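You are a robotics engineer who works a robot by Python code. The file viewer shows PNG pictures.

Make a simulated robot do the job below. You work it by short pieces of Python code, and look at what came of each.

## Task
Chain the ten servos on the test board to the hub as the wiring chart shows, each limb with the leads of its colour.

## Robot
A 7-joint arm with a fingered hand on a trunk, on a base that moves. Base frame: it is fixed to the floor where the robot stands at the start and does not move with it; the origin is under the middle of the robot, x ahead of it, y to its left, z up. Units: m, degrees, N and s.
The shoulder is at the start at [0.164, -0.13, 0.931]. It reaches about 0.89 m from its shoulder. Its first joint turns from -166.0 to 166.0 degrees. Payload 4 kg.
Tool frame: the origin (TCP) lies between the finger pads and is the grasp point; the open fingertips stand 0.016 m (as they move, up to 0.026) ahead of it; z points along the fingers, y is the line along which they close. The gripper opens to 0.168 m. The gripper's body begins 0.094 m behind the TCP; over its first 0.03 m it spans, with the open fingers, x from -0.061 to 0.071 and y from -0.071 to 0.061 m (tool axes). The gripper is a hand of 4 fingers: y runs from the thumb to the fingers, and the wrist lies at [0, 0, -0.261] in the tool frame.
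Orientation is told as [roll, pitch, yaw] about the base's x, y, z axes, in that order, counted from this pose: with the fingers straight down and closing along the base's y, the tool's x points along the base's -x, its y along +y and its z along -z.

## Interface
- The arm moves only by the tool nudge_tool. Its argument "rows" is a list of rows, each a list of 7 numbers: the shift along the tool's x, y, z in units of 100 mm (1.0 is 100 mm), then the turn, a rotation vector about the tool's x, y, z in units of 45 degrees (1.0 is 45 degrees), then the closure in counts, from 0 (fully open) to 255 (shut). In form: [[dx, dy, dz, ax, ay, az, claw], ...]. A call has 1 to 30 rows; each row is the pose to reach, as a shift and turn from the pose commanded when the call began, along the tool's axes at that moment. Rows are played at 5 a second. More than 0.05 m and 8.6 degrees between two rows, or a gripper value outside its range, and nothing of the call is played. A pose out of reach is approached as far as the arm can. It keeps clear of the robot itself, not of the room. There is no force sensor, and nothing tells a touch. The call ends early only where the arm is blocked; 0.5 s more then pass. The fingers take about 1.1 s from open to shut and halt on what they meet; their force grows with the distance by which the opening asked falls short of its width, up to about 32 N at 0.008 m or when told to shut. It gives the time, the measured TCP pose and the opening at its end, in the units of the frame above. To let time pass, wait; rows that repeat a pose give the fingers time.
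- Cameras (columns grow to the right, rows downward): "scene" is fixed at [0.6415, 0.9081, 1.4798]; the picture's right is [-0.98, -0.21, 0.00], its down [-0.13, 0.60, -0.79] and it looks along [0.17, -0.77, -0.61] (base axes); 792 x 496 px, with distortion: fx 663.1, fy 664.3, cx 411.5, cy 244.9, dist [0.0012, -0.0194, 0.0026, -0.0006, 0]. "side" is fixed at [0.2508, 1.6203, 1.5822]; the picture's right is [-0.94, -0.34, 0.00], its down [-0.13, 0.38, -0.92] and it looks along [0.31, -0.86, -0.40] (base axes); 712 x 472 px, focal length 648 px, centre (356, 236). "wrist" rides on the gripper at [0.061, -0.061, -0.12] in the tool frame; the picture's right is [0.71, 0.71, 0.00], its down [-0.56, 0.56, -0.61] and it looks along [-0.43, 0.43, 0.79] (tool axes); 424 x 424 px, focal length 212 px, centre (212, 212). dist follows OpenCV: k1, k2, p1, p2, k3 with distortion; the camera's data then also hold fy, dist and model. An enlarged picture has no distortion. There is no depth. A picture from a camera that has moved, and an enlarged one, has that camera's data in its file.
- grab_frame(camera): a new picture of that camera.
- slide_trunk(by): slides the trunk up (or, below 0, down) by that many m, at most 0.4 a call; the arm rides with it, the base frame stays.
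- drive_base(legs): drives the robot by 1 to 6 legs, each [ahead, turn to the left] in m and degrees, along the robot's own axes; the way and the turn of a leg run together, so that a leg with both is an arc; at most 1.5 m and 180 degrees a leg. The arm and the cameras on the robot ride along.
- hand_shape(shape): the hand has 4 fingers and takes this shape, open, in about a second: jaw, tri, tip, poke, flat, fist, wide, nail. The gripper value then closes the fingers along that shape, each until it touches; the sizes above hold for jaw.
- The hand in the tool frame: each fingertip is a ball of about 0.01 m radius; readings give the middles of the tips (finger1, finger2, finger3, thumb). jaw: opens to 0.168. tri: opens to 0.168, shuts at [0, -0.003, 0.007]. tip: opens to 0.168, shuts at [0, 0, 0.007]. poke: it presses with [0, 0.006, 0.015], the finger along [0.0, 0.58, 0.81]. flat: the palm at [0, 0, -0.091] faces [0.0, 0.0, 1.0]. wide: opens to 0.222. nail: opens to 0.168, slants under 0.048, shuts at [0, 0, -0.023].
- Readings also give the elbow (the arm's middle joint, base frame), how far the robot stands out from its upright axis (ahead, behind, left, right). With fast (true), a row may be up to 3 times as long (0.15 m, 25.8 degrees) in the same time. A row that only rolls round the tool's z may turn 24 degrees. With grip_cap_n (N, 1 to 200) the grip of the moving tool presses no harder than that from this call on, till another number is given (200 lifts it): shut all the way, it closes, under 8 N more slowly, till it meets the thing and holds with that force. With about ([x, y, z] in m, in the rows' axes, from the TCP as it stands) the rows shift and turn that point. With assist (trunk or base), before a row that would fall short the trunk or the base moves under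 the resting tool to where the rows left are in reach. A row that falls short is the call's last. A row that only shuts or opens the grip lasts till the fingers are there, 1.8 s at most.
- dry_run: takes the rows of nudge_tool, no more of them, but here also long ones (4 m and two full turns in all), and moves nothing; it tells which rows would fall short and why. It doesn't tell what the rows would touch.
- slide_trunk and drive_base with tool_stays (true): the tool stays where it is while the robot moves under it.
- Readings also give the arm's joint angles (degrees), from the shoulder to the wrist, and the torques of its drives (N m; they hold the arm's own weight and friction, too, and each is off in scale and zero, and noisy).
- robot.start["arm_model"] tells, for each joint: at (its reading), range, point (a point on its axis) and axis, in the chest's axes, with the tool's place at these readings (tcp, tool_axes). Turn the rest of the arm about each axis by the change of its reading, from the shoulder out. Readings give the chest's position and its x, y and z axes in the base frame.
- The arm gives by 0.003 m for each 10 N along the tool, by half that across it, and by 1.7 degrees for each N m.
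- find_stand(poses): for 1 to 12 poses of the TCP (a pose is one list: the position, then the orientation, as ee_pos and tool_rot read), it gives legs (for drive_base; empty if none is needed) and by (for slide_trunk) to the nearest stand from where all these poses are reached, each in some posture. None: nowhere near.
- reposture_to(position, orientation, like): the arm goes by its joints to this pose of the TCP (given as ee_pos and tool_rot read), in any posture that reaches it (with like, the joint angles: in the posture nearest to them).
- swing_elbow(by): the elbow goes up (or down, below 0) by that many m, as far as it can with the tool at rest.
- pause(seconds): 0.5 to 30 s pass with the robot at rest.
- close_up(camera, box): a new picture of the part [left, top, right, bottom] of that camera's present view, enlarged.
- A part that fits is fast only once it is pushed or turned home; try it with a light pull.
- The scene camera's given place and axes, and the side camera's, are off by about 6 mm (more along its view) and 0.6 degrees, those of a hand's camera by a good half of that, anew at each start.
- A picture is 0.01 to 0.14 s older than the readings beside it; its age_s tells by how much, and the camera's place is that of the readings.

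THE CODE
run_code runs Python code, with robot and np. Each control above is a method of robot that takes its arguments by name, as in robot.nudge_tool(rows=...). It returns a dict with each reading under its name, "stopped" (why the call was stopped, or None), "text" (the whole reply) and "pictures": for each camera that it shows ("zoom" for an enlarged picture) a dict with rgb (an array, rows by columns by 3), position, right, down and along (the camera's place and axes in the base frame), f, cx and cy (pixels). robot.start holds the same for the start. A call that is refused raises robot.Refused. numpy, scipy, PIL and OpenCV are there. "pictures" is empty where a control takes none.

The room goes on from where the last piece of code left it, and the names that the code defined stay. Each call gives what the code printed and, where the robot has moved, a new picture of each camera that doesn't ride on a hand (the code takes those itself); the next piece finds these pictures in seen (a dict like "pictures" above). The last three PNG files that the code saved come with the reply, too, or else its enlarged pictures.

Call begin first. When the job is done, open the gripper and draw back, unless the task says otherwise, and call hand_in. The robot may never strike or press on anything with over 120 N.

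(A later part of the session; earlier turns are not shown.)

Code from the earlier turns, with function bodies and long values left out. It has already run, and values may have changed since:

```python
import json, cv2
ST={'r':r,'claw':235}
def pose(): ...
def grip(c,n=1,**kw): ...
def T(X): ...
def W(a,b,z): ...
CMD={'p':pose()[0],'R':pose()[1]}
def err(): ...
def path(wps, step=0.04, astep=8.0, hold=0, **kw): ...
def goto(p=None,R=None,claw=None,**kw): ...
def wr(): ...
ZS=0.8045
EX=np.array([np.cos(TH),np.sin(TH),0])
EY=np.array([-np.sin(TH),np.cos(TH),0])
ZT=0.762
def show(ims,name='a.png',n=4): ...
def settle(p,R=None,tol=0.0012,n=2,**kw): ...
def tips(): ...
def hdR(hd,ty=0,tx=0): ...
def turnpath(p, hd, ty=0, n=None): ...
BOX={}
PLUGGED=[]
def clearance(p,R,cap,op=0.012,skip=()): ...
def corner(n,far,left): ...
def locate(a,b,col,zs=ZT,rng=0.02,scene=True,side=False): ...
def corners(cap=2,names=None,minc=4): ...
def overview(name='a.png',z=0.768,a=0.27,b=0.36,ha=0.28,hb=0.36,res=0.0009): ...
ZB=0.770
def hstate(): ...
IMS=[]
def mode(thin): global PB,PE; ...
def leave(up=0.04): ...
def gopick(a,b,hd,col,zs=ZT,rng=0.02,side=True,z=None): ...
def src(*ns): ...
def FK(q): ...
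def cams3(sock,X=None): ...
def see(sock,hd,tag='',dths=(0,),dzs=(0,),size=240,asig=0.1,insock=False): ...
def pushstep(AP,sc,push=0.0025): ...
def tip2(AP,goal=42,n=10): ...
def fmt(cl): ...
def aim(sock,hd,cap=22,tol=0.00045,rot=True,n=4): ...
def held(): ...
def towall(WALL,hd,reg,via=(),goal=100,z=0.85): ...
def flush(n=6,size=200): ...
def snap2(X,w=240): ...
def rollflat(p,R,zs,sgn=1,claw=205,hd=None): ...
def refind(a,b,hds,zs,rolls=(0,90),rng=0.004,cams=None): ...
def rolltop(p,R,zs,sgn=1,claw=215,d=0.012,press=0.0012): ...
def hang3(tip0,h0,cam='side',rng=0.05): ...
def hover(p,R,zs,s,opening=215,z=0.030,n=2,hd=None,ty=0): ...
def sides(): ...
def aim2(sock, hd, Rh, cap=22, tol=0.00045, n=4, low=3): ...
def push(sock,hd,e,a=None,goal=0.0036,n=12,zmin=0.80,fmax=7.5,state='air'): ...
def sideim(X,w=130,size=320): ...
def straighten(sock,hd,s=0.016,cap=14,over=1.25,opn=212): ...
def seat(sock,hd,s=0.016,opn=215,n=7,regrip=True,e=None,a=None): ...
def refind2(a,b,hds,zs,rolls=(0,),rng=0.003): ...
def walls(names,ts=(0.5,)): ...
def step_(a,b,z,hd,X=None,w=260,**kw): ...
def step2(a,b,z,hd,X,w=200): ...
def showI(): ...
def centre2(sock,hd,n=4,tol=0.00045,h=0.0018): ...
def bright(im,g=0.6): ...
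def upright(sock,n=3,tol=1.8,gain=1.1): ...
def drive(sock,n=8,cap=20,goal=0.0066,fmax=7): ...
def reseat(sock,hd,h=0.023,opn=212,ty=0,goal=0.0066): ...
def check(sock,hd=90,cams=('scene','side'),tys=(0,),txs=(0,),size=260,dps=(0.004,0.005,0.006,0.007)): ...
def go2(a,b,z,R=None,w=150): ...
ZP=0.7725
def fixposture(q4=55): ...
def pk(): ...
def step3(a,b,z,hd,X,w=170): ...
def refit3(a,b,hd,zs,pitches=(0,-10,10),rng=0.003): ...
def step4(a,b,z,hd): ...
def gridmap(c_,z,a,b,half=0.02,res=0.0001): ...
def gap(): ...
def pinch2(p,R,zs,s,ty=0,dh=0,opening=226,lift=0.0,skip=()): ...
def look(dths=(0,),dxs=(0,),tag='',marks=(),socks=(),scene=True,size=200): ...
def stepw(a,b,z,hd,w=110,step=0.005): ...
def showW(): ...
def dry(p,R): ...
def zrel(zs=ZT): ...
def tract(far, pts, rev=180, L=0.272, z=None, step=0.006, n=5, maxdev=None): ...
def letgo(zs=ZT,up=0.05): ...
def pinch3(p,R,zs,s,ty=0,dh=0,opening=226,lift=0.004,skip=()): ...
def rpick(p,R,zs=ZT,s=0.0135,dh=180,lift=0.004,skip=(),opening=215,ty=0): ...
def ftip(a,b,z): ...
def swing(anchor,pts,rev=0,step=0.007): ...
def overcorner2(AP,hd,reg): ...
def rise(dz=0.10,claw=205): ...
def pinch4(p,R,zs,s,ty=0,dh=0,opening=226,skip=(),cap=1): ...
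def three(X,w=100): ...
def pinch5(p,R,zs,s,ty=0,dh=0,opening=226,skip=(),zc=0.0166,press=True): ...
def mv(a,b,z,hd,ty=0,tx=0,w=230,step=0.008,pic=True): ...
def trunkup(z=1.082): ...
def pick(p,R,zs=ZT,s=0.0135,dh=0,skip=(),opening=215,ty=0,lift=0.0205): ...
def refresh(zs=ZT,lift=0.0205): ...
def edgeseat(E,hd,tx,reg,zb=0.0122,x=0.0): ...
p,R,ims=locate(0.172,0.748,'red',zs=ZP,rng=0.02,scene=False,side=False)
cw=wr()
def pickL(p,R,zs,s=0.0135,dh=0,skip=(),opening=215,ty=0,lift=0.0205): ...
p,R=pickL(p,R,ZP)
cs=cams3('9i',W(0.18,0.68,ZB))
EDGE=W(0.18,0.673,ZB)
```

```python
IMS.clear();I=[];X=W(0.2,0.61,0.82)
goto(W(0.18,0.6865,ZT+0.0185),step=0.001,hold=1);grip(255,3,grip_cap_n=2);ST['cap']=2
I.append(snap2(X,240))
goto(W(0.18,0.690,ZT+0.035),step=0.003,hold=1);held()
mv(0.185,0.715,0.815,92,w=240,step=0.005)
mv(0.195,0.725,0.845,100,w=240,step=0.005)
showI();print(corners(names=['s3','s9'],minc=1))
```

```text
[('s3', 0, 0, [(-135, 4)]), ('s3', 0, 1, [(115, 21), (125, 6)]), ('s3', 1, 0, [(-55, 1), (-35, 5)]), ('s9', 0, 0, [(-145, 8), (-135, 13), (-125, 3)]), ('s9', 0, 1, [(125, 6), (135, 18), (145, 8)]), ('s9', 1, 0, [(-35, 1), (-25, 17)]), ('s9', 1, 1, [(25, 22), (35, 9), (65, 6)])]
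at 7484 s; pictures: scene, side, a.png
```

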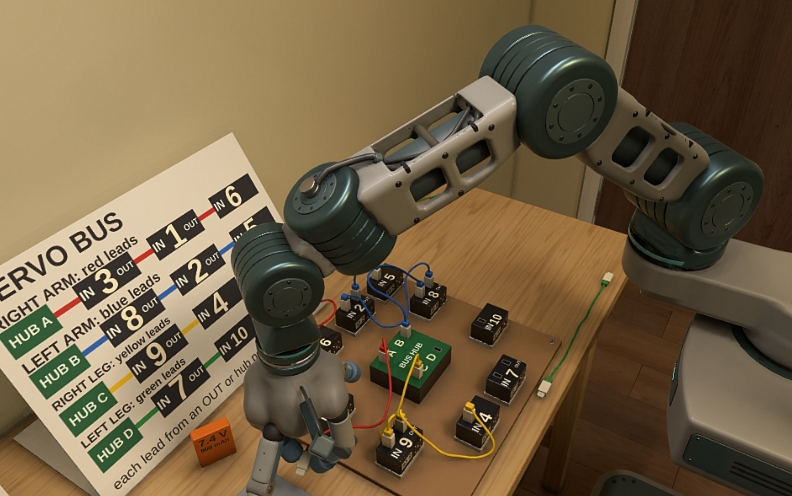

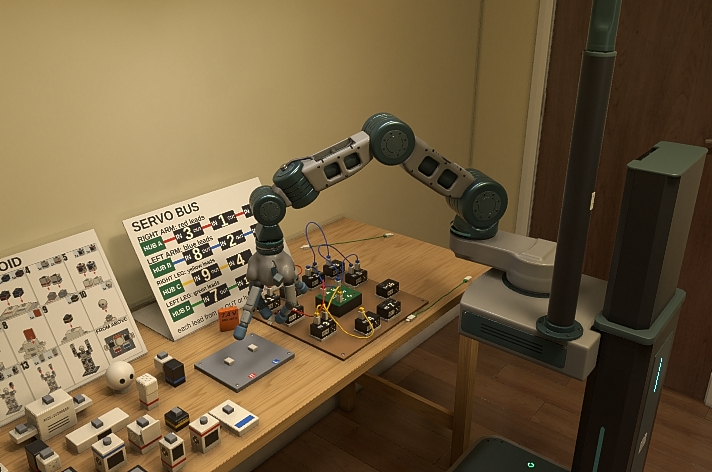

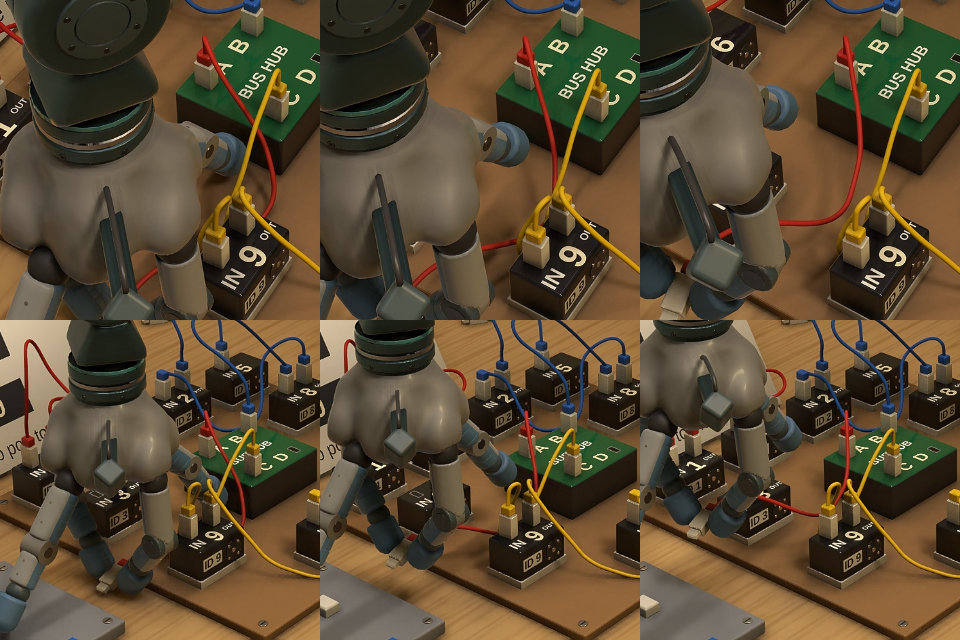

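```python
IMS.clear();AP=corner('s3',0,1)
mv(0.203,0.69,0.852,100,pic=False,step=0.005);mv(0.21,0.67,0.85,116,pic=False,step=0.005)
try:
    overcorner2(AP,118,'3i');tip2(AP)
finally: flush(6,190)
```

```text
over piv 20 s 14.8 off 3.6 lean 1 tw 2 y -0.4 [104, 87, 109] w 11.8  apex [-14.5  -1.4  -9.9]
push 26 piv 27 s 14.9 off 3.6 lean 1 tw 3 y -0.6 [111, 72, 113] w 11.8  apex [ -3.2  -0.2 -25.3]
push 26 piv 39 s 14.7 off 3.2 lean 1 tw 3 y -0.5 [99, 45, 128] w 11.9  apex [ -1.8  -0.8 -25.9]
push 26 piv 46 s 14.8 off 3.1 lean 0 tw 0 y -0.1 [103, 50, 117] w 11.5  apex [ -1.8   1.1 -25.8]
push 26 piv 52 s 15.0 off 2.8 lean 2 tw 0 y -0.1 [94, 78, 98] w 11.4  apex [ -1.4   0.1 -25.7]
push 26 piv 56 s 15.0 off 2.9 lean 2 tw 0 y -0.2 [85, 72, 100] w 11.4  apex [ -1.   -0.  -26.6]
push 26 piv 62 s 15.5 off 2.9 lean 2 tw -0 y -0.2 [87, 82, 92] w 11.4  apex [ -2.6   0.5 -26. ]
push 26 piv 71 s 15.1 off 1.6 lean 2 tw -1 y 0.3 [81, 80, 103] w 11.4  apex [ -2.7   0.3 -25.5]
at 7498 s; pictures: scene, side, a.png
```

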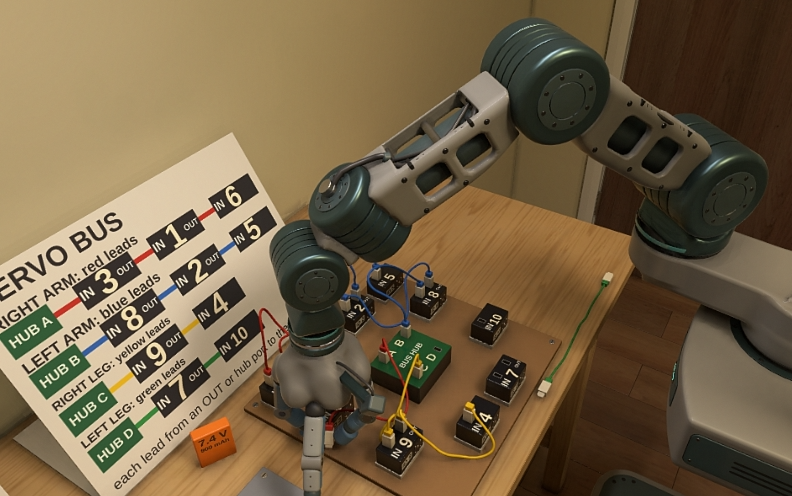

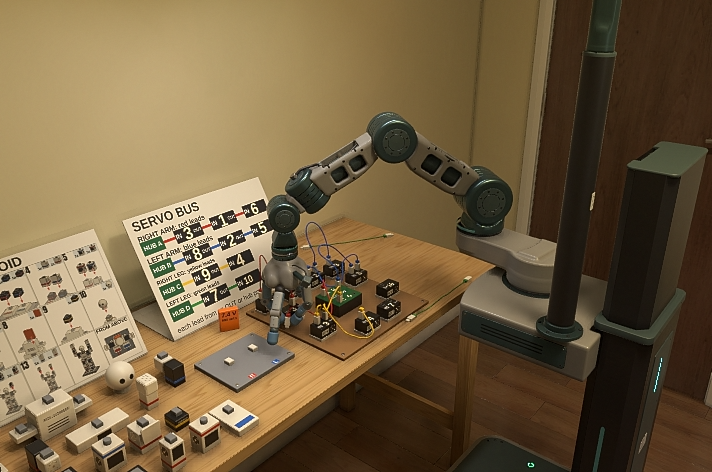

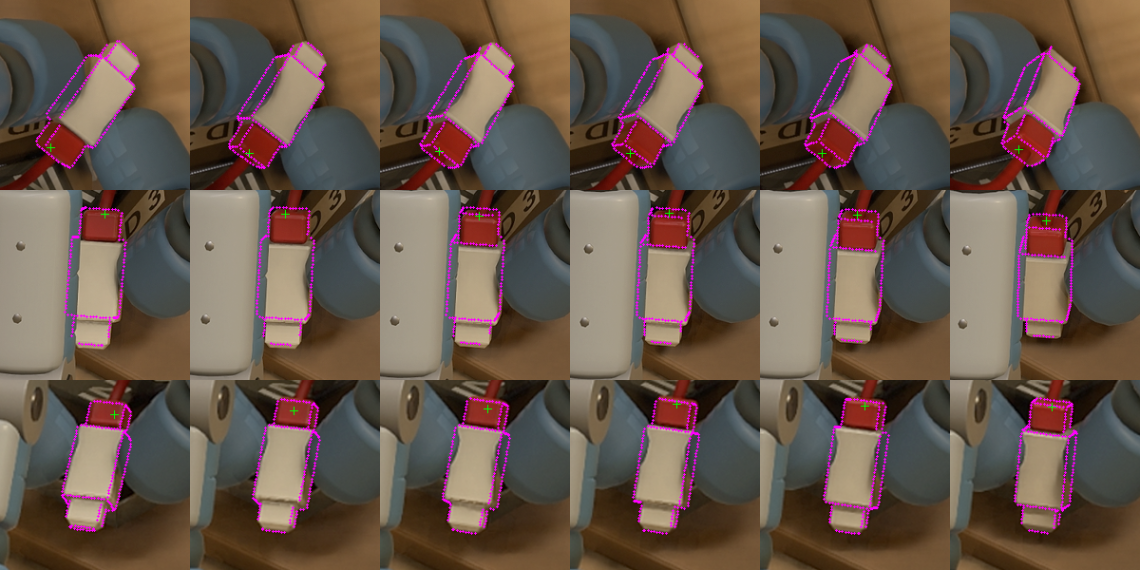

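```python
IMS.clear();leave(0.045);held();print(T(pose()[0]))
WALL=W(0.19,0.7305,ZP-0.001)
try: towall(WALL,90,None,via=[(W(0.205,0.675,0.852),100),(W(0.193,0.70,0.845),92)],goal=97,z=0.825)
finally: flush(8,150)
```

```text
[0.2133 0.6661 0.8465]
carried piv 66 s 15.7 off 2.6 lean 3 tw -2 y 0.0 [100, 76] w 11.4  
wall piv 66 s 15.5 off 2.1 lean 2 tw -2 y 0.2 [94, 79] w 11.4  
down piv 68 s 15.1 off 1.4 lean 1 tw -1 y -0.1 [82, 83] w 10.4  
nose piv 80 s 15.1 off 1.7 lean 0 tw 0 y -0.1 [74, 77] w 10.4  
     wall [ 5.2  0.5 22.9] nose [ 4.1  0.3 25.5]
nose piv 98 s 15.0 off 2.3 lean -1 tw 1 y -0.4 [70, 63] w 10.4  
     wall [-2.9  0.  23. ] nose [-2.9  0.2 25.6]
after piv 91 s 15.1 off 2.2 lean -1 tw 1 y -0.4 [70, 67] w 10.4
at 7510 s; pictures: scene, side, a.png
```

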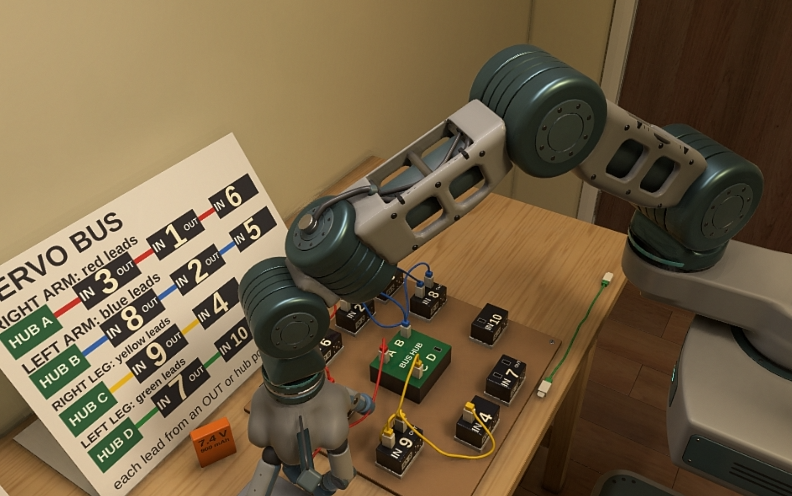

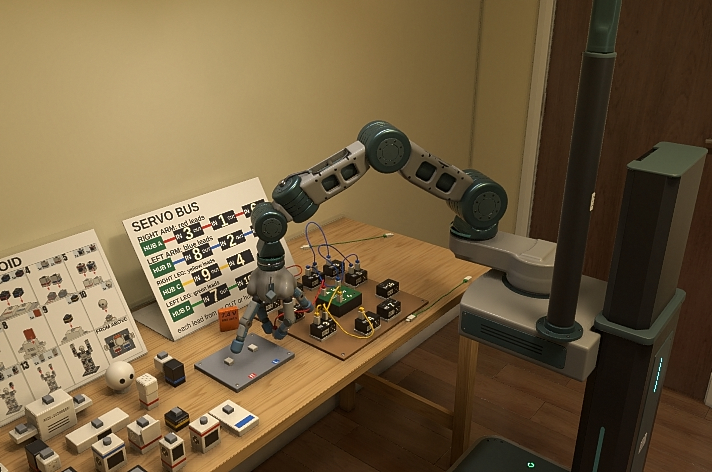

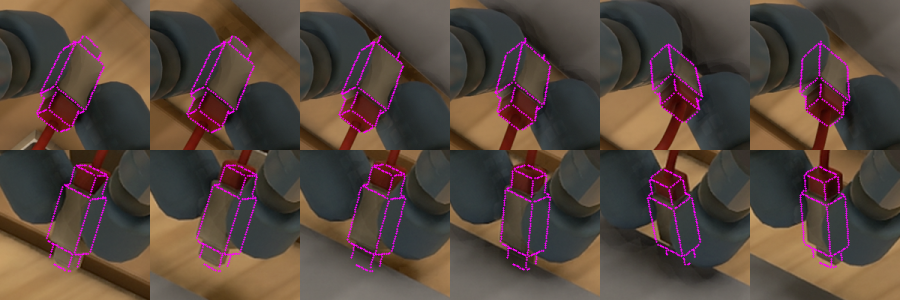

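```python
grip(255,3,grip_cap_n=5);I=[];X=W(0.22,0.61,0.83)
mv(0.192,0.715,0.858,90,pic=False,step=0.007)
mv(0.208,0.675,0.86,92,w=220,step=0.006)
mv(0.243,0.655,0.856,92,w=220,step=0.005)
mv(0.245,0.643,0.846,90,w=220,step=0.005)
showI();print(tips(),ST['r']['joint angles'])
sock,hd='3i',90;IMS.clear()
e,a=see(sock,hd,'over',dths=(0,-6,6),dzs=(0,0.002),size=260);show(IMS[-1],'b.png');IMS.clear()
```

```text
w 10.1 side x 102 z 2.0 | f2 [ 0.  14.5  4.9] th [  0.  -13.2   6. ] [4.3, -49.4, 43.3, 81.2, -0.4, 55.3, 45.5]
over tip [ 2.3 -1.9 16.5] ang [-0.9 -0.6  1.7] | piv 91 s 13.1 off 1.1 [69, 72, 81] errz 0.6 w 10.1
at 7518 s; pictures: scene, side, a.png, b.png
```

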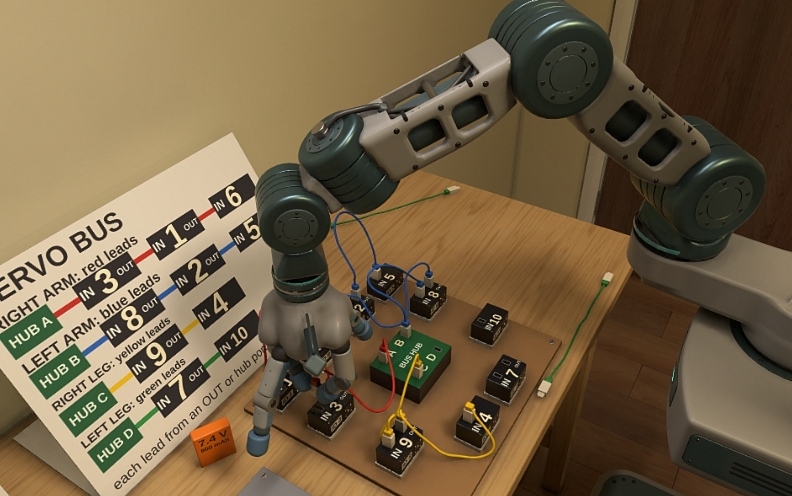

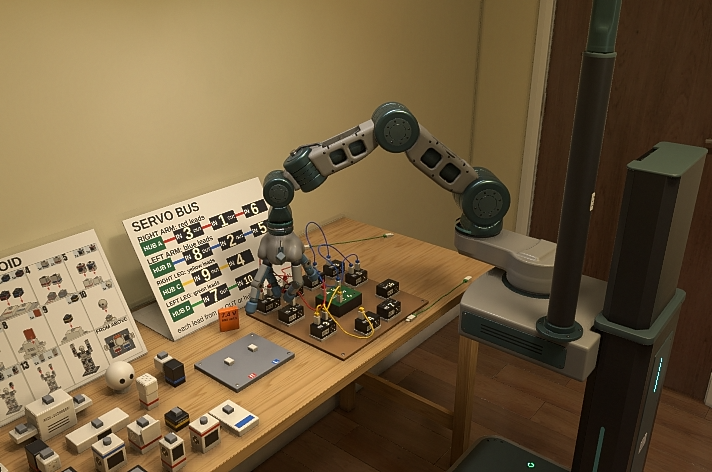

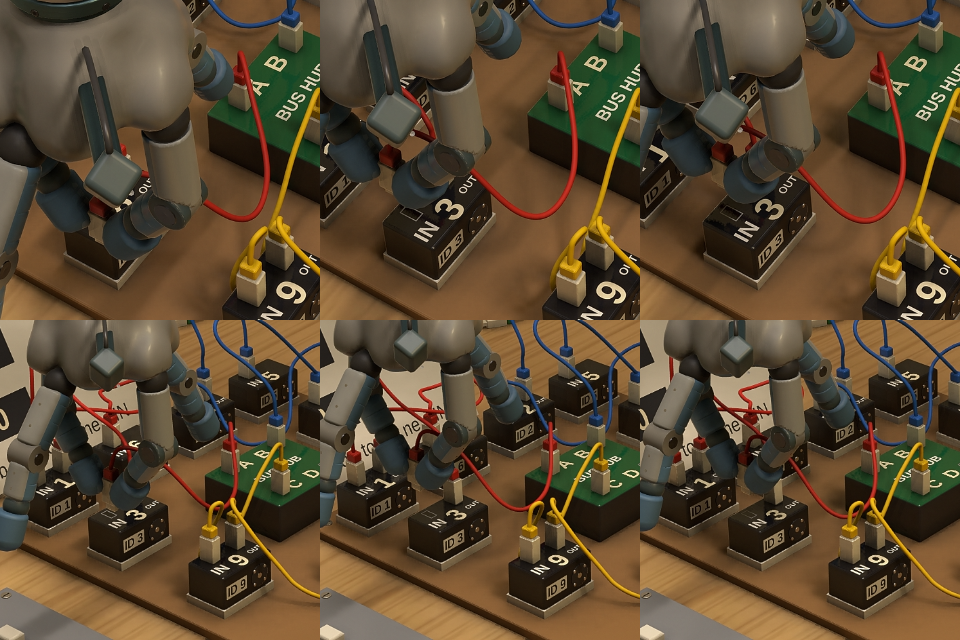

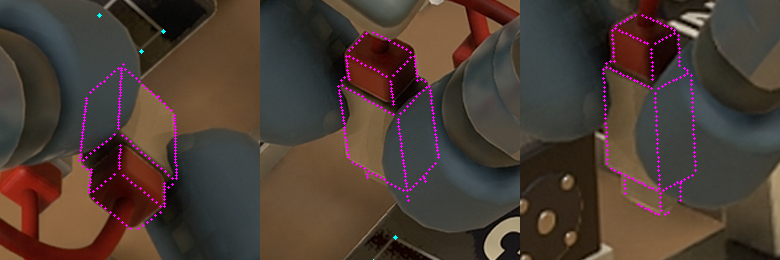

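```python
grip(255,3,grip_cap_n=9)
e,a=aim(sock,hd)
for cap,op in ((1,0.025),(25,0.012)): print(cap,fmt(clearance(CMD['p']-[0,0,e[2]+0.008],CMD['R'],cap,op)))
e,a=push(sock,hd,e,a,n=10)
if e[2]<-0.0033: seat(sock,hd,regrip=False,e=e,a=a,opn=218)
flush(7,170)
```

```text
10mm tip [-1.  -0.5 11.1] ang [ 1.3 -0.4  1.3] | piv 91 s 12.4 off 1.1 [74, 76, 69] errz -0.2 w 10.7 
4mm tip [-0.6 -0.1  3.3] ang [0.2 0.3 1. ] | piv 90 s 13.0 off 1.5 [62, 73, 74] errz -0.6 w 10.7 
ctr tip [0.  0.4 1.3] ang [-0.   2.   1.2] | piv 88 s 11.9 off 0.8 [57, 70, 79] errz 0.6 w 10.7 
hand [-1.3  0.4 -1.3] clear at 4 mm deep {'rear': (10.6, 'hub'), 'pinch': (5.0, 's3')}
1 {'rear': (8.5, 'plugA'), 'pinch': (0.9, 's3')}
25 {'rear': (7.6, 'hub'), 'pinch': (1.0, 's3')}
down tip [ 0.1  0.7 -0. ] ang [ 0.4 -0.7  1. ] | piv 91 s 13.0 off 1.3 [68, 73, 75] errz 0.4 w 10.7 
push tip [ 0.3  0.4 -1. ] ang [ 0.2 -0.6  0.7] | piv 91 s 12.9 off 1.6 [69, 68, 75] errz 2.8 w 10.7 
push tip [ 0.   0.4 -1.3] ang [-0.  -1.1  1.1] | piv 92 s 12.0 off 1.3 [64, 67, 81] errz 3.0 w 10.7 
push tip [-1.5  2.6 -0.2] ang [-0.2 -1.9  1.6] | piv 92 s 10.8 off 1.1 [60, 62, 72] errz 5.3 w 10.7 NOREG
push tip [-1.   1.8 -1.8] ang [0.7 0.  1.5] | piv 91 s 12.5 off 1.5 [65, 68, 74] errz 4.8 w 10.7 NOREG
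push tip [-0.9  0.9 -5.4] ang [ 1.2 -0.1  0.9] | piv 90 s 12.8 off 1.7 [66, 64, 66] errz 3.6 w 10.7 NOREG
z 0.8231 front [98.  5.] rear [-99.   5.]
seat tip [-0.3  0.9 -6.7] ang [1.6 0.2 1.3] | piv 90 s 13.4 off 2.1 [55, 51, 64] errz 2.6 w 10.7 NOREG
insock tip [ 0.   0.1 -6.9] ang [-0.4  0.6 -0.4] | piv 90 s 18.8 off 1.1 y -0.2 [128, 122, 118]
DEPTH 6.9
at 7541 s; pictures: scene, side, a.png
```

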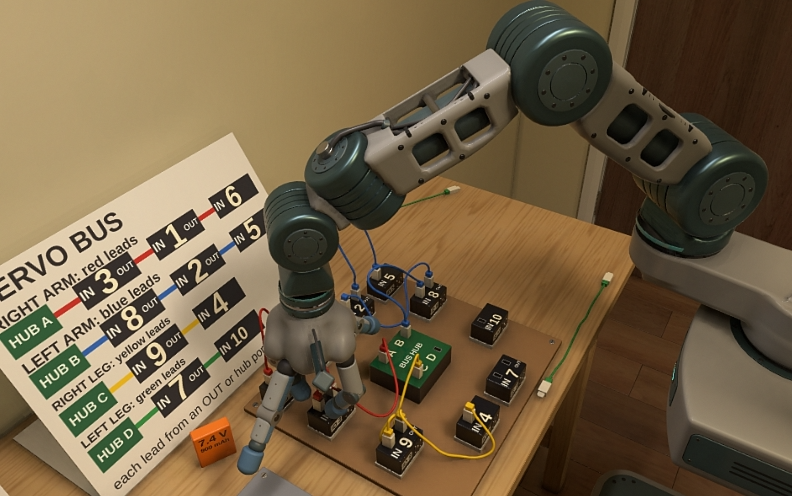

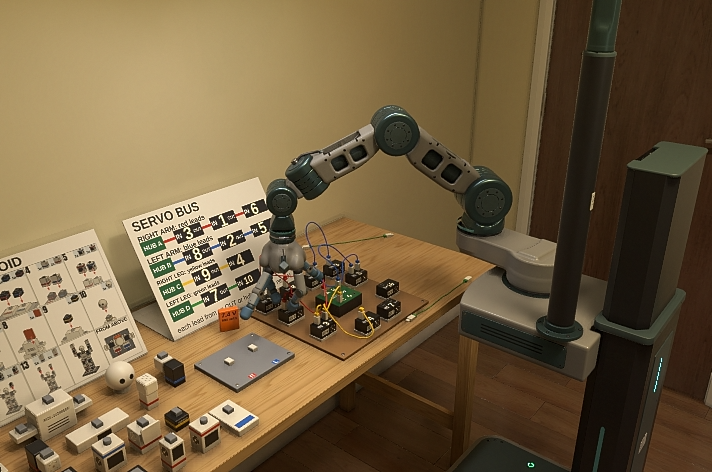

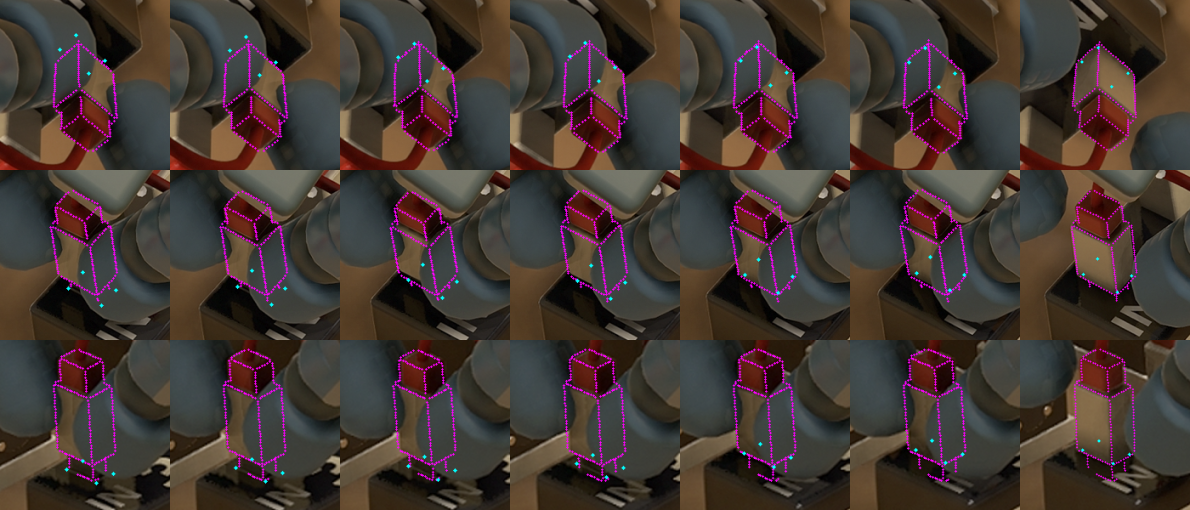

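```python
rise(0.11,210);print(T(pose()[0]))
path(turnpath(W(0.14,0.55,0.985),110));path(turnpath(W(0.12,0.20,0.97),200),hold=1);IMS.clear();trunkup()
for s_ in ('A','3i','3o','1i','1o','6i'): check(s_,size=200)
flush(6)
path(turnpath(W(0.33,0.07,0.90),238));print(ST['r']['joint angles'])
p,R=gopick(0.372,0.052,240,'green',ZT,side=False);print(ST['r']['joint angles'],PLUGGED)
```

```text
[0.2453 0.6431 0.9676]
A tip [ 0.2  0.4 -6.5] top leans a -0.7 b 0.8 deg [120, 104] alt [(6.5, 224), (6.6, 223), (6.6, 195), (6.6, 194)]
3i tip [ 0.   0.5 -6.7] top leans a 0.7 b -1.6 deg [113, 109] alt [(6.7, 222), (6.9, 220), (6.7, 220), (6.8, 219)]
3o tip [-0.2 -0.  -6.6] top leans a 2.7 b -0.1 deg [112, 113] alt [(6.6, 225), (6.5, 224), (6.5, 223), (6.4, 216)]
1i tip [-0.3  0.2 -6.7] top leans a 1.6 b 1.7 deg [102, 122] alt [(6.7, 224), (6.9, 221), (6.9, 220), (6.7, 214)]
1o tip [ 0.1  0.1 -7. ] top leans a 1.2 b -1.2 deg [119, 124] alt [(7.0, 243), (6.9, 233), (6.9, 226), (6.9, 223)]
6i tip [-0.4  0.4 -6.8] top leans a 2.0 b -1.5 deg [129, 110] alt [(6.8, 239), (6.9, 239), (7.0, 237)]
[51.5, -36.0, 44.8, 67.6, -0.3, 68.0, -162.9]
guess 1.48 0.3748 0.0504 -120
centre [0.3744 0.0503 0.7641] heading -119.0 down -0.2 widthaxis az 151.0 el 1.1 [147, 119]
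[44.0, -26.9, 60.3, 54.1, -0.6, 65.6, -166.1] ['8o', '2i', '6i', '1o', '3o', '1i', '9o', '4i', '2o', '5i', 'C', '9i', 'B', '8i', 'A', '3i']
at 7555 s; pictures: scene, side, a.png, b.png
```

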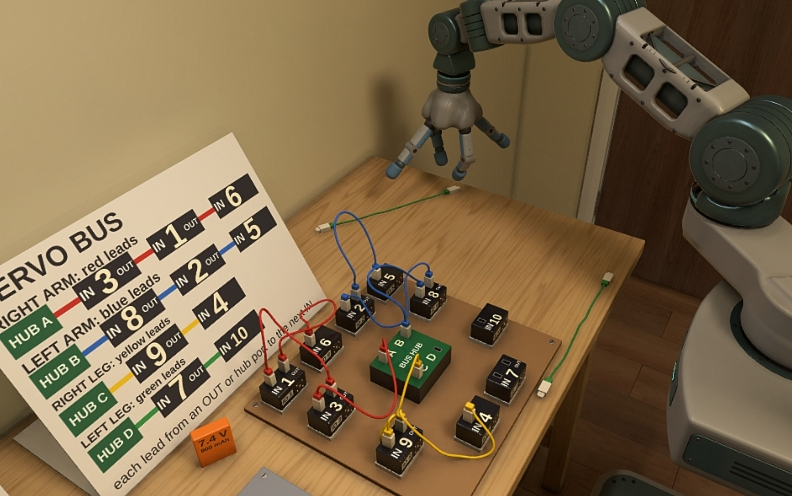

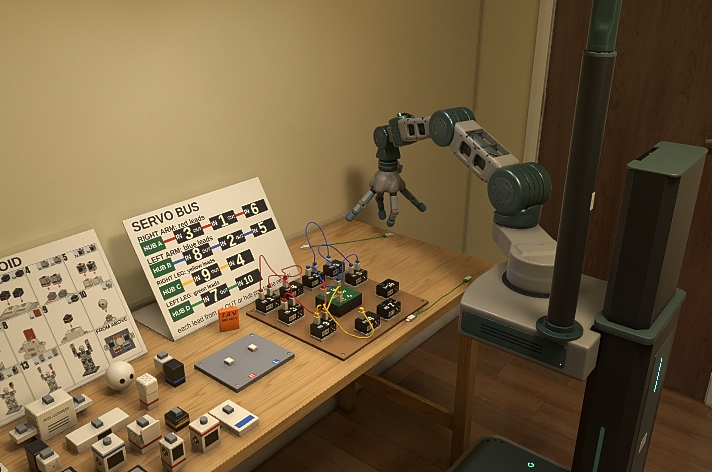

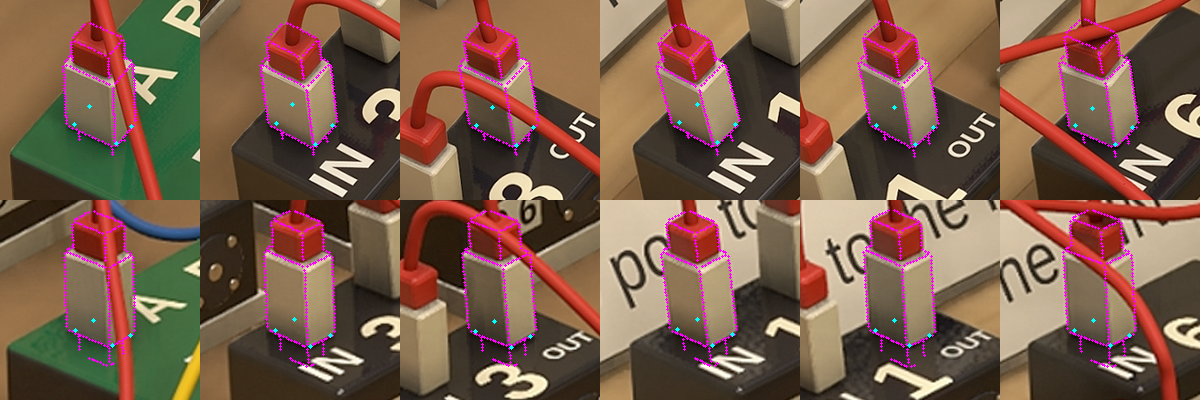

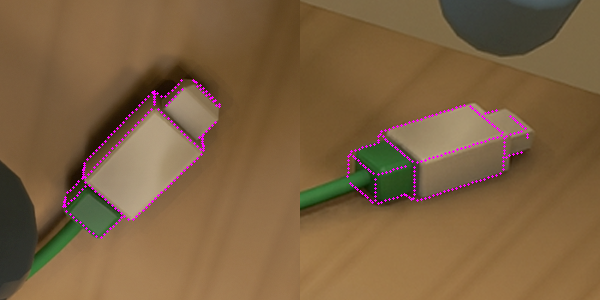

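```python
p,R=pick(p,R,s=0.0145)
far=np.array((0.512,0.288))
for pt in [(0.32,0.048),(0.26,0.048),(0.20,0.055),(0.15,0.072),(0.11,0.10),(0.075,0.14),(0.052,0.19),(0.046,0.25),(0.046,0.305)]:
    far=tract(far,[pt],rev=0,step=0.005);refresh()
ST['reg']=None;IMS.clear();look((0,8,-8),(0,0.002,-0.002),tag='held');overview()
```

```text
centre [0.3731 0.0508 0.7651] heading -118.5 down -1.0 widthaxis az 151.5 el -0.5 [172, 81, 88]
{'rear': (15.8, 'table'), 'front': (15.8, 'table')}
closed at 15.4 [ 0.  -1.  -1.2] w 12.1 side x 122 z -11.8 | f2 [-0.3 14.4  6.2] th [  0.1 -14.9   6. ]
pressed 14.9 [ 0.2 -1.1  1.3] w 12.7 side x 122 z -11.8 | f2 [-0.3 14.4  6.2] th [  0.1 -14.9   6. ]
lifted w 11.8 side x 122 z -11.8 | f2 [-0.5 15.1  7.3] th [  0.1 -14.9   6. ]
far end about [0.491 0.26 ] hd 231 w 11.7 side x 122 z -11.8 | f2 [-0.5 15.1  7.3] th [  0.1 -14.9   6. ]
far end about [0.462 0.23 ] hd 222 w 11.9 side x 122 z -11.8 | f2 [ 0.5 14.9  6.9] th [  0.1 -14.9   6. ]
far end about [0.427 0.205] hd 213 w 11.7 side x 122 z -11.8 | f2 [ 0.5 14.7  7.3] th [  0.1 -14.9   6. ]
far end about [0.396 0.188] hd 205 w 12.0 side x 122 z -11.8 | f2 [ 0.3 15.3  6.5] th [  0.1 -14.9   6. ]
far end about [0.37  0.179] hd 197 w 12.0 side x 122 z -11.8 | f2 [ 0.4 15.1  7.1] th [  0.1 -14.9   6. ]
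far end about [0.345 0.174] hd 187 w 11.8 side x 122 z -11.8 | f2 [-0.5 15.4  6.5] th [  0.1 -14.9   6. ]
far end about [0.324 0.175] hd 177 w 11.8 side x 122 z -11.8 | f2 [ 0.4 15.4  7.2] th [  0.1 -14.9   6. ]
far end about [0.308 0.178] hd 165 w 11.9 side x 122 z -11.8 | f2 [-0.4 15.3  5.9] th [  0.1 -14.9   6. ]
far end about [0.29  0.185] hd 154 w 11.9 side x 122 z -11.8 | f2 [ 0.3 14.4  7. ] th [  0.1 -14.9   6. ]
held piv -0 s 15.4 off 8.7 lean 0 tw -0 y -0.2 [116, 107] w 11.7
at 7628 s; pictures: scene, side, b.png, a.png
```

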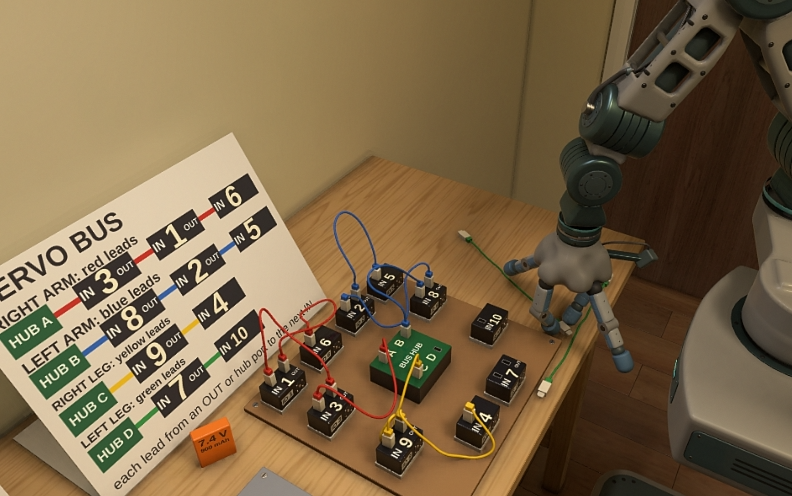

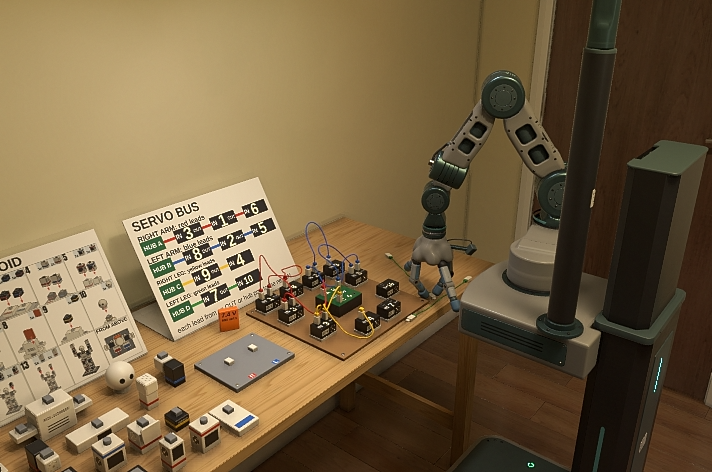

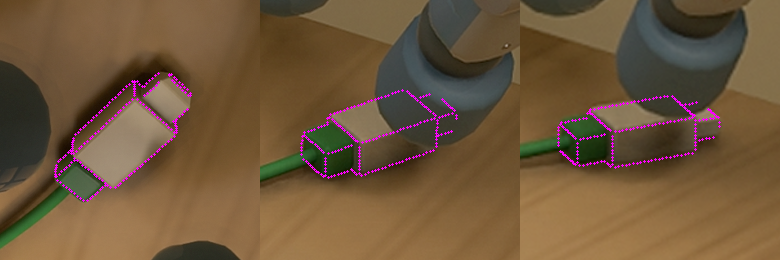

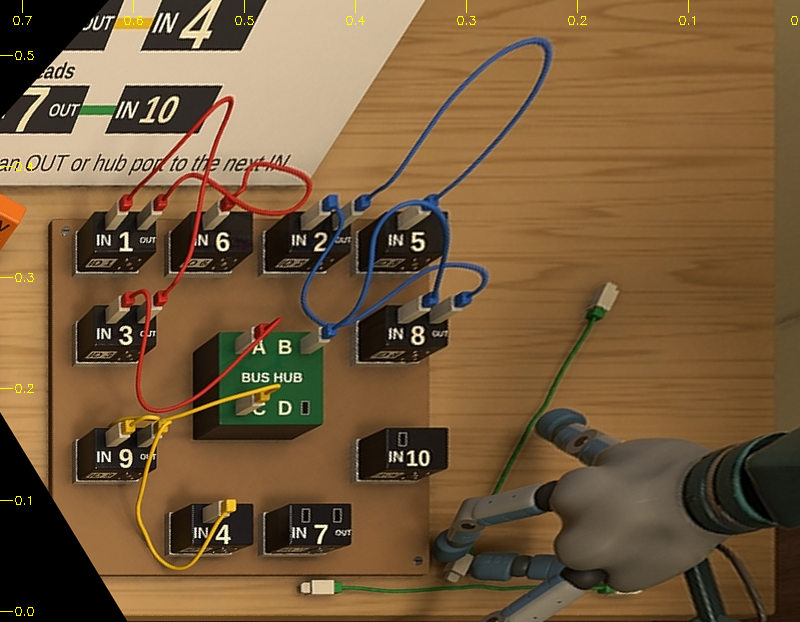

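```python
IMS.clear();AP=corner('s10',0,1)
goto(CMD['p']+[0,0,0.009],step=0.003)
far=tract(np.array((0.282,0.177)),[(0.066,0.376)],rev=0,step=0.005);refresh(ZB)
for a_,b_,z_,h_ in ((0.074,0.37,0.815,138),(0.085,0.378,0.836,138)):
    path(turnpath(W(a_,b_,z_),h_),step=0.005,astep=3);held()
try:
    overcorner2(AP,138,'10i');tip2(AP)
    if hstate()[2]>0.0009 and hstate()[0]<58: pushstep(AP,0.0235,0.0022)
finally: flush(8,150)
```

```text
far end about [0.265 0.191] hd 137 w 11.7 side x 122 z -11.8 | f2 [ 0.  14.5  5.7] th [  0.1 -14.9   6. ]
over piv -3 s 15.7 off 7.7 lean 0 tw 0 y 0.4 [97, 127, 108] w 11.7  apex [-11.3   0.1 -18.8]
push 18 piv 3 s 16.2 off 7.0 lean 0 tw 0 y 0.7 [98, 104, 100] w 11.7  apex [ -4.    0.2 -18.8]
push 18 piv 10 s 16.5 off 5.8 lean 1 tw -6 y 0.9 [95, 112, 128] w 11.7  apex [ -3.9  -0.3 -18.1]
push 18 piv 8 s 16.4 off 3.6 lean 0 tw -2 y 0.2 [107, 109, 97] w 11.7  apex [ -3.9  -0.7 -18.2]
push 26 piv 22 s 16.8 off 2.8 lean 1 tw -2 y 0.5 [106, 109, 109] w 7.8  apex [ -3.7   0.  -25.2]
push 26 piv 42 s 17.0 off 2.0 lean 1 tw -2 y 0.2 [96, 93, 90] w 5.8  apex [ -3.7   0.5 -24.7]
push 26 piv 55 s 16.1 off -0.2 lean 1 tw -2 y 0.9 [78, 98, 37] w 5.5  apex [ -2.2  -0.3 -25.4]
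at 7652 s; pictures: scene, side, a.png
```

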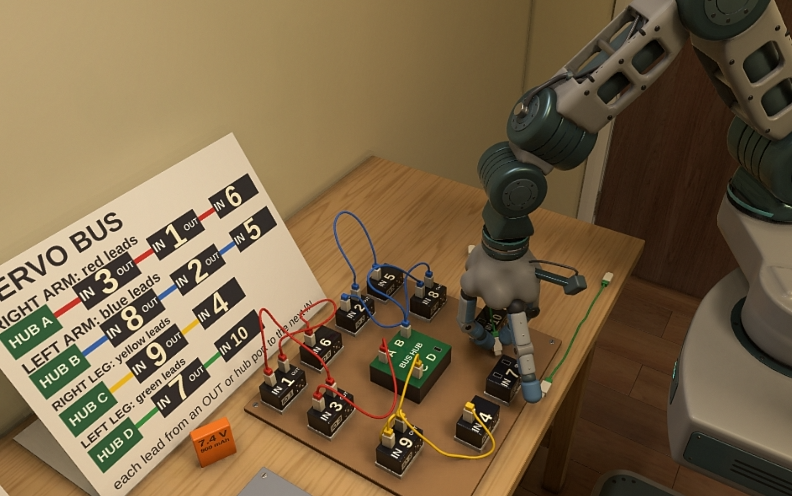

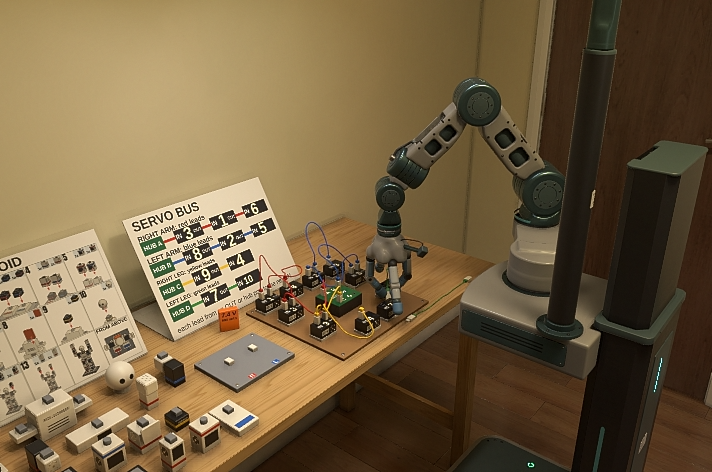

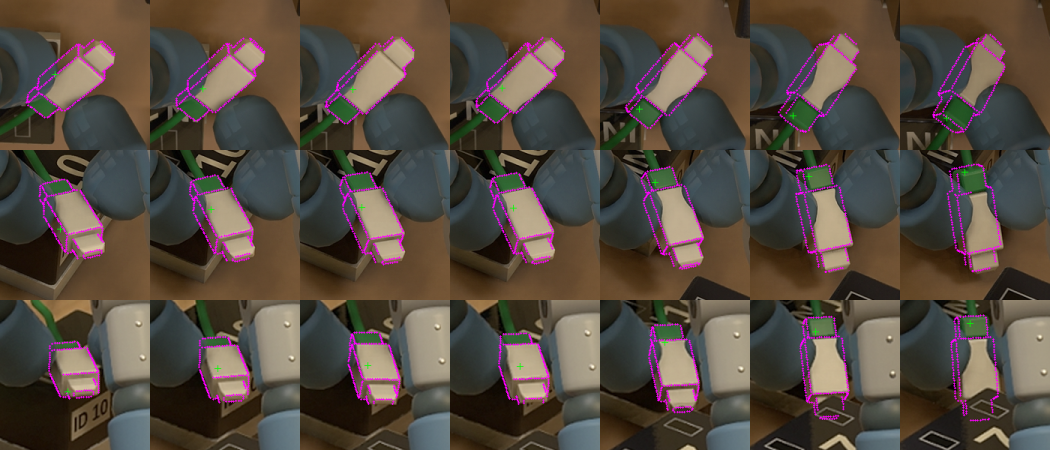

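```python
IMS.clear()
def held():
    if ST['r']['grip_width']<0.004 and gap()<0.0215: raise RuntimeError('dropped')
try:
    leave(0.035);held();print(tips())
    WALL=W(0.131,BOX['s10'][2],ZS)
    towall(WALL,90,'10i',via=[(W(0.11,0.38,0.855),120)],goal=100,z=0.855)
finally: flush(8,150)
print(tips())
```

```text
w 4.6 side x 117 z -5.8 | f2 [ 0.1 10.3  7.4] th [ -0.3 -11.1   6.2]
carried piv 52 s 16.9 off 0.8 lean 1 tw -2 y 0.6 [71, 77, 65] w 4.0  
wall piv 51 s 16.7 off 0.8 lean 1 tw -2 y 0.6 [71, 78, 61] w 4.0  
down piv 47 s 17.4 off 2.4 lean -1 tw -2 y -0.1 [78, 73, 62] w 4.0  
nose piv 65 s 16.5 off 0.5 lean 1 tw -2 y 0.8 [52, 72, 56] w 4.0  
     wall [11.6  0.1 20.3] nose [11.  -0.3 24.4]
nose piv 79 s 15.6 off -0.1 lean -1 tw -1 y 1.2 [39, 84, 65] w 4.0  
     wall [ 5.2 -0.1 23.3] nose [ 6.4 -1.8 25.5]
nose piv 92 s 17.0 off 1.3 lean -1 tw -0 y 0.2 [47, 66, 57] w 4.0  
     wall [ 0.1  0.3 26.4] nose [ 0.3 -0.7 27.8]
nose piv 100 s 17.0 off 1.5 lean -2 tw 1 y 0.0 [32, 50, 46] w 4.0  
     wall [-2.7  0.3 23.5] nose [-3.2 -0.9 27.6]
after piv 91 s 17.0 off 1.5 lean -1 tw 0 y 0.1 [49, 79, 65] w 4.0  
w 4.0 side x 117 z -5.8 | f2 [ 0.1 10.3  7.4] th [ -0.3 -11.1   6.2]
at 7668 s; pictures: scene, side, a.png
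```

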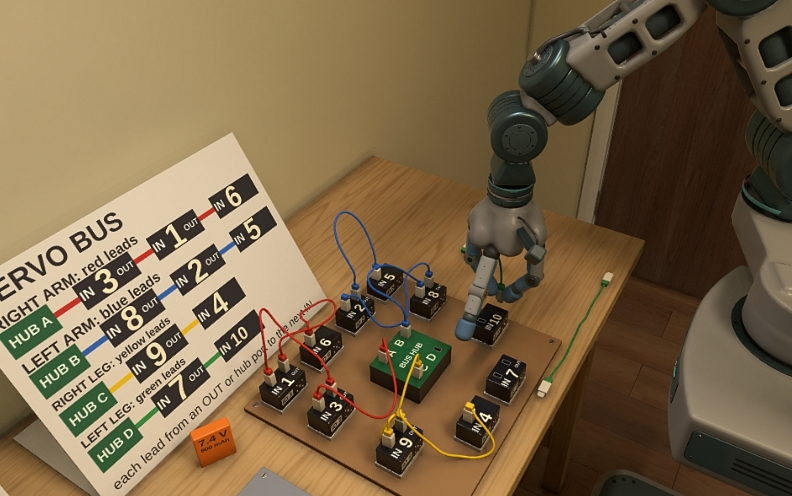

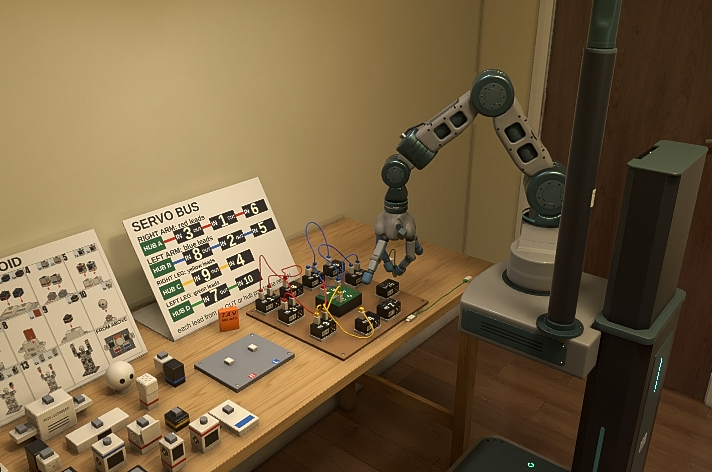

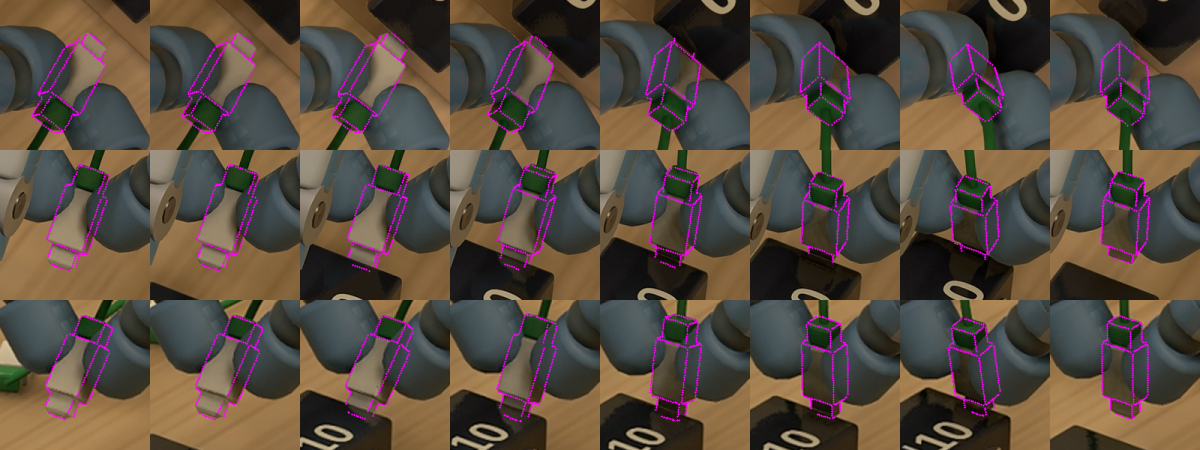

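```python
def held():
    if ST['r']['grip_width']<0.0028: raise RuntimeError('dropped')
IMS.clear();grip(255,3,grip_cap_n=5);look((0,-6,6),tag='cap5');print(tips())
I=[];X=W(0.17,0.52,0.83)
mv(0.14,0.345,0.865,90,pic=False,step=0.006)
mv(0.165,0.39,0.878,90,pic=False,step=0.006)
mv(0.173,0.474,0.878,88,w=240,step=0.006)
mv(0.173,0.476,0.858,87,w=240,step=0.004)
mv(0.169,0.477,0.846,89,w=240,step=0.004)
showI();print(tips(),ST['r']['joint angles'])
sock,hd='D',90
e,a=see(sock,hd,'over',dths=(0,-6,6),dzs=(0,0.002),size=260);show(IMS[-1],'b.png');IMS.clear()
```

```text
cap5 piv 91 s 16.6 off 1.4 lean -0 tw 0 y 0.2 [45, 72, 67] w 3.9  
w 3.9 side x 113 z -4.0 | f2 [ 0.1 11.3  6.6] th [  0.3 -10.4   6.1]
w 5.3 side x 103 z 3.7 | f2 [ 0.2 11.6  6.9] th [ -0.3 -10.    5.9] [50.6, -92.8, 34.5, 96.5, -0.2, 49.4, 43.5]
over tip [-0.4 -0.5 14.8] ang [ 4.1 -0.7  1.3] | piv 90 s 16.0 off 1.1 [61, 71, 57] errz -0.1 w 5.3
at 7678 s; pictures: scene, side, a.png, b.png
```

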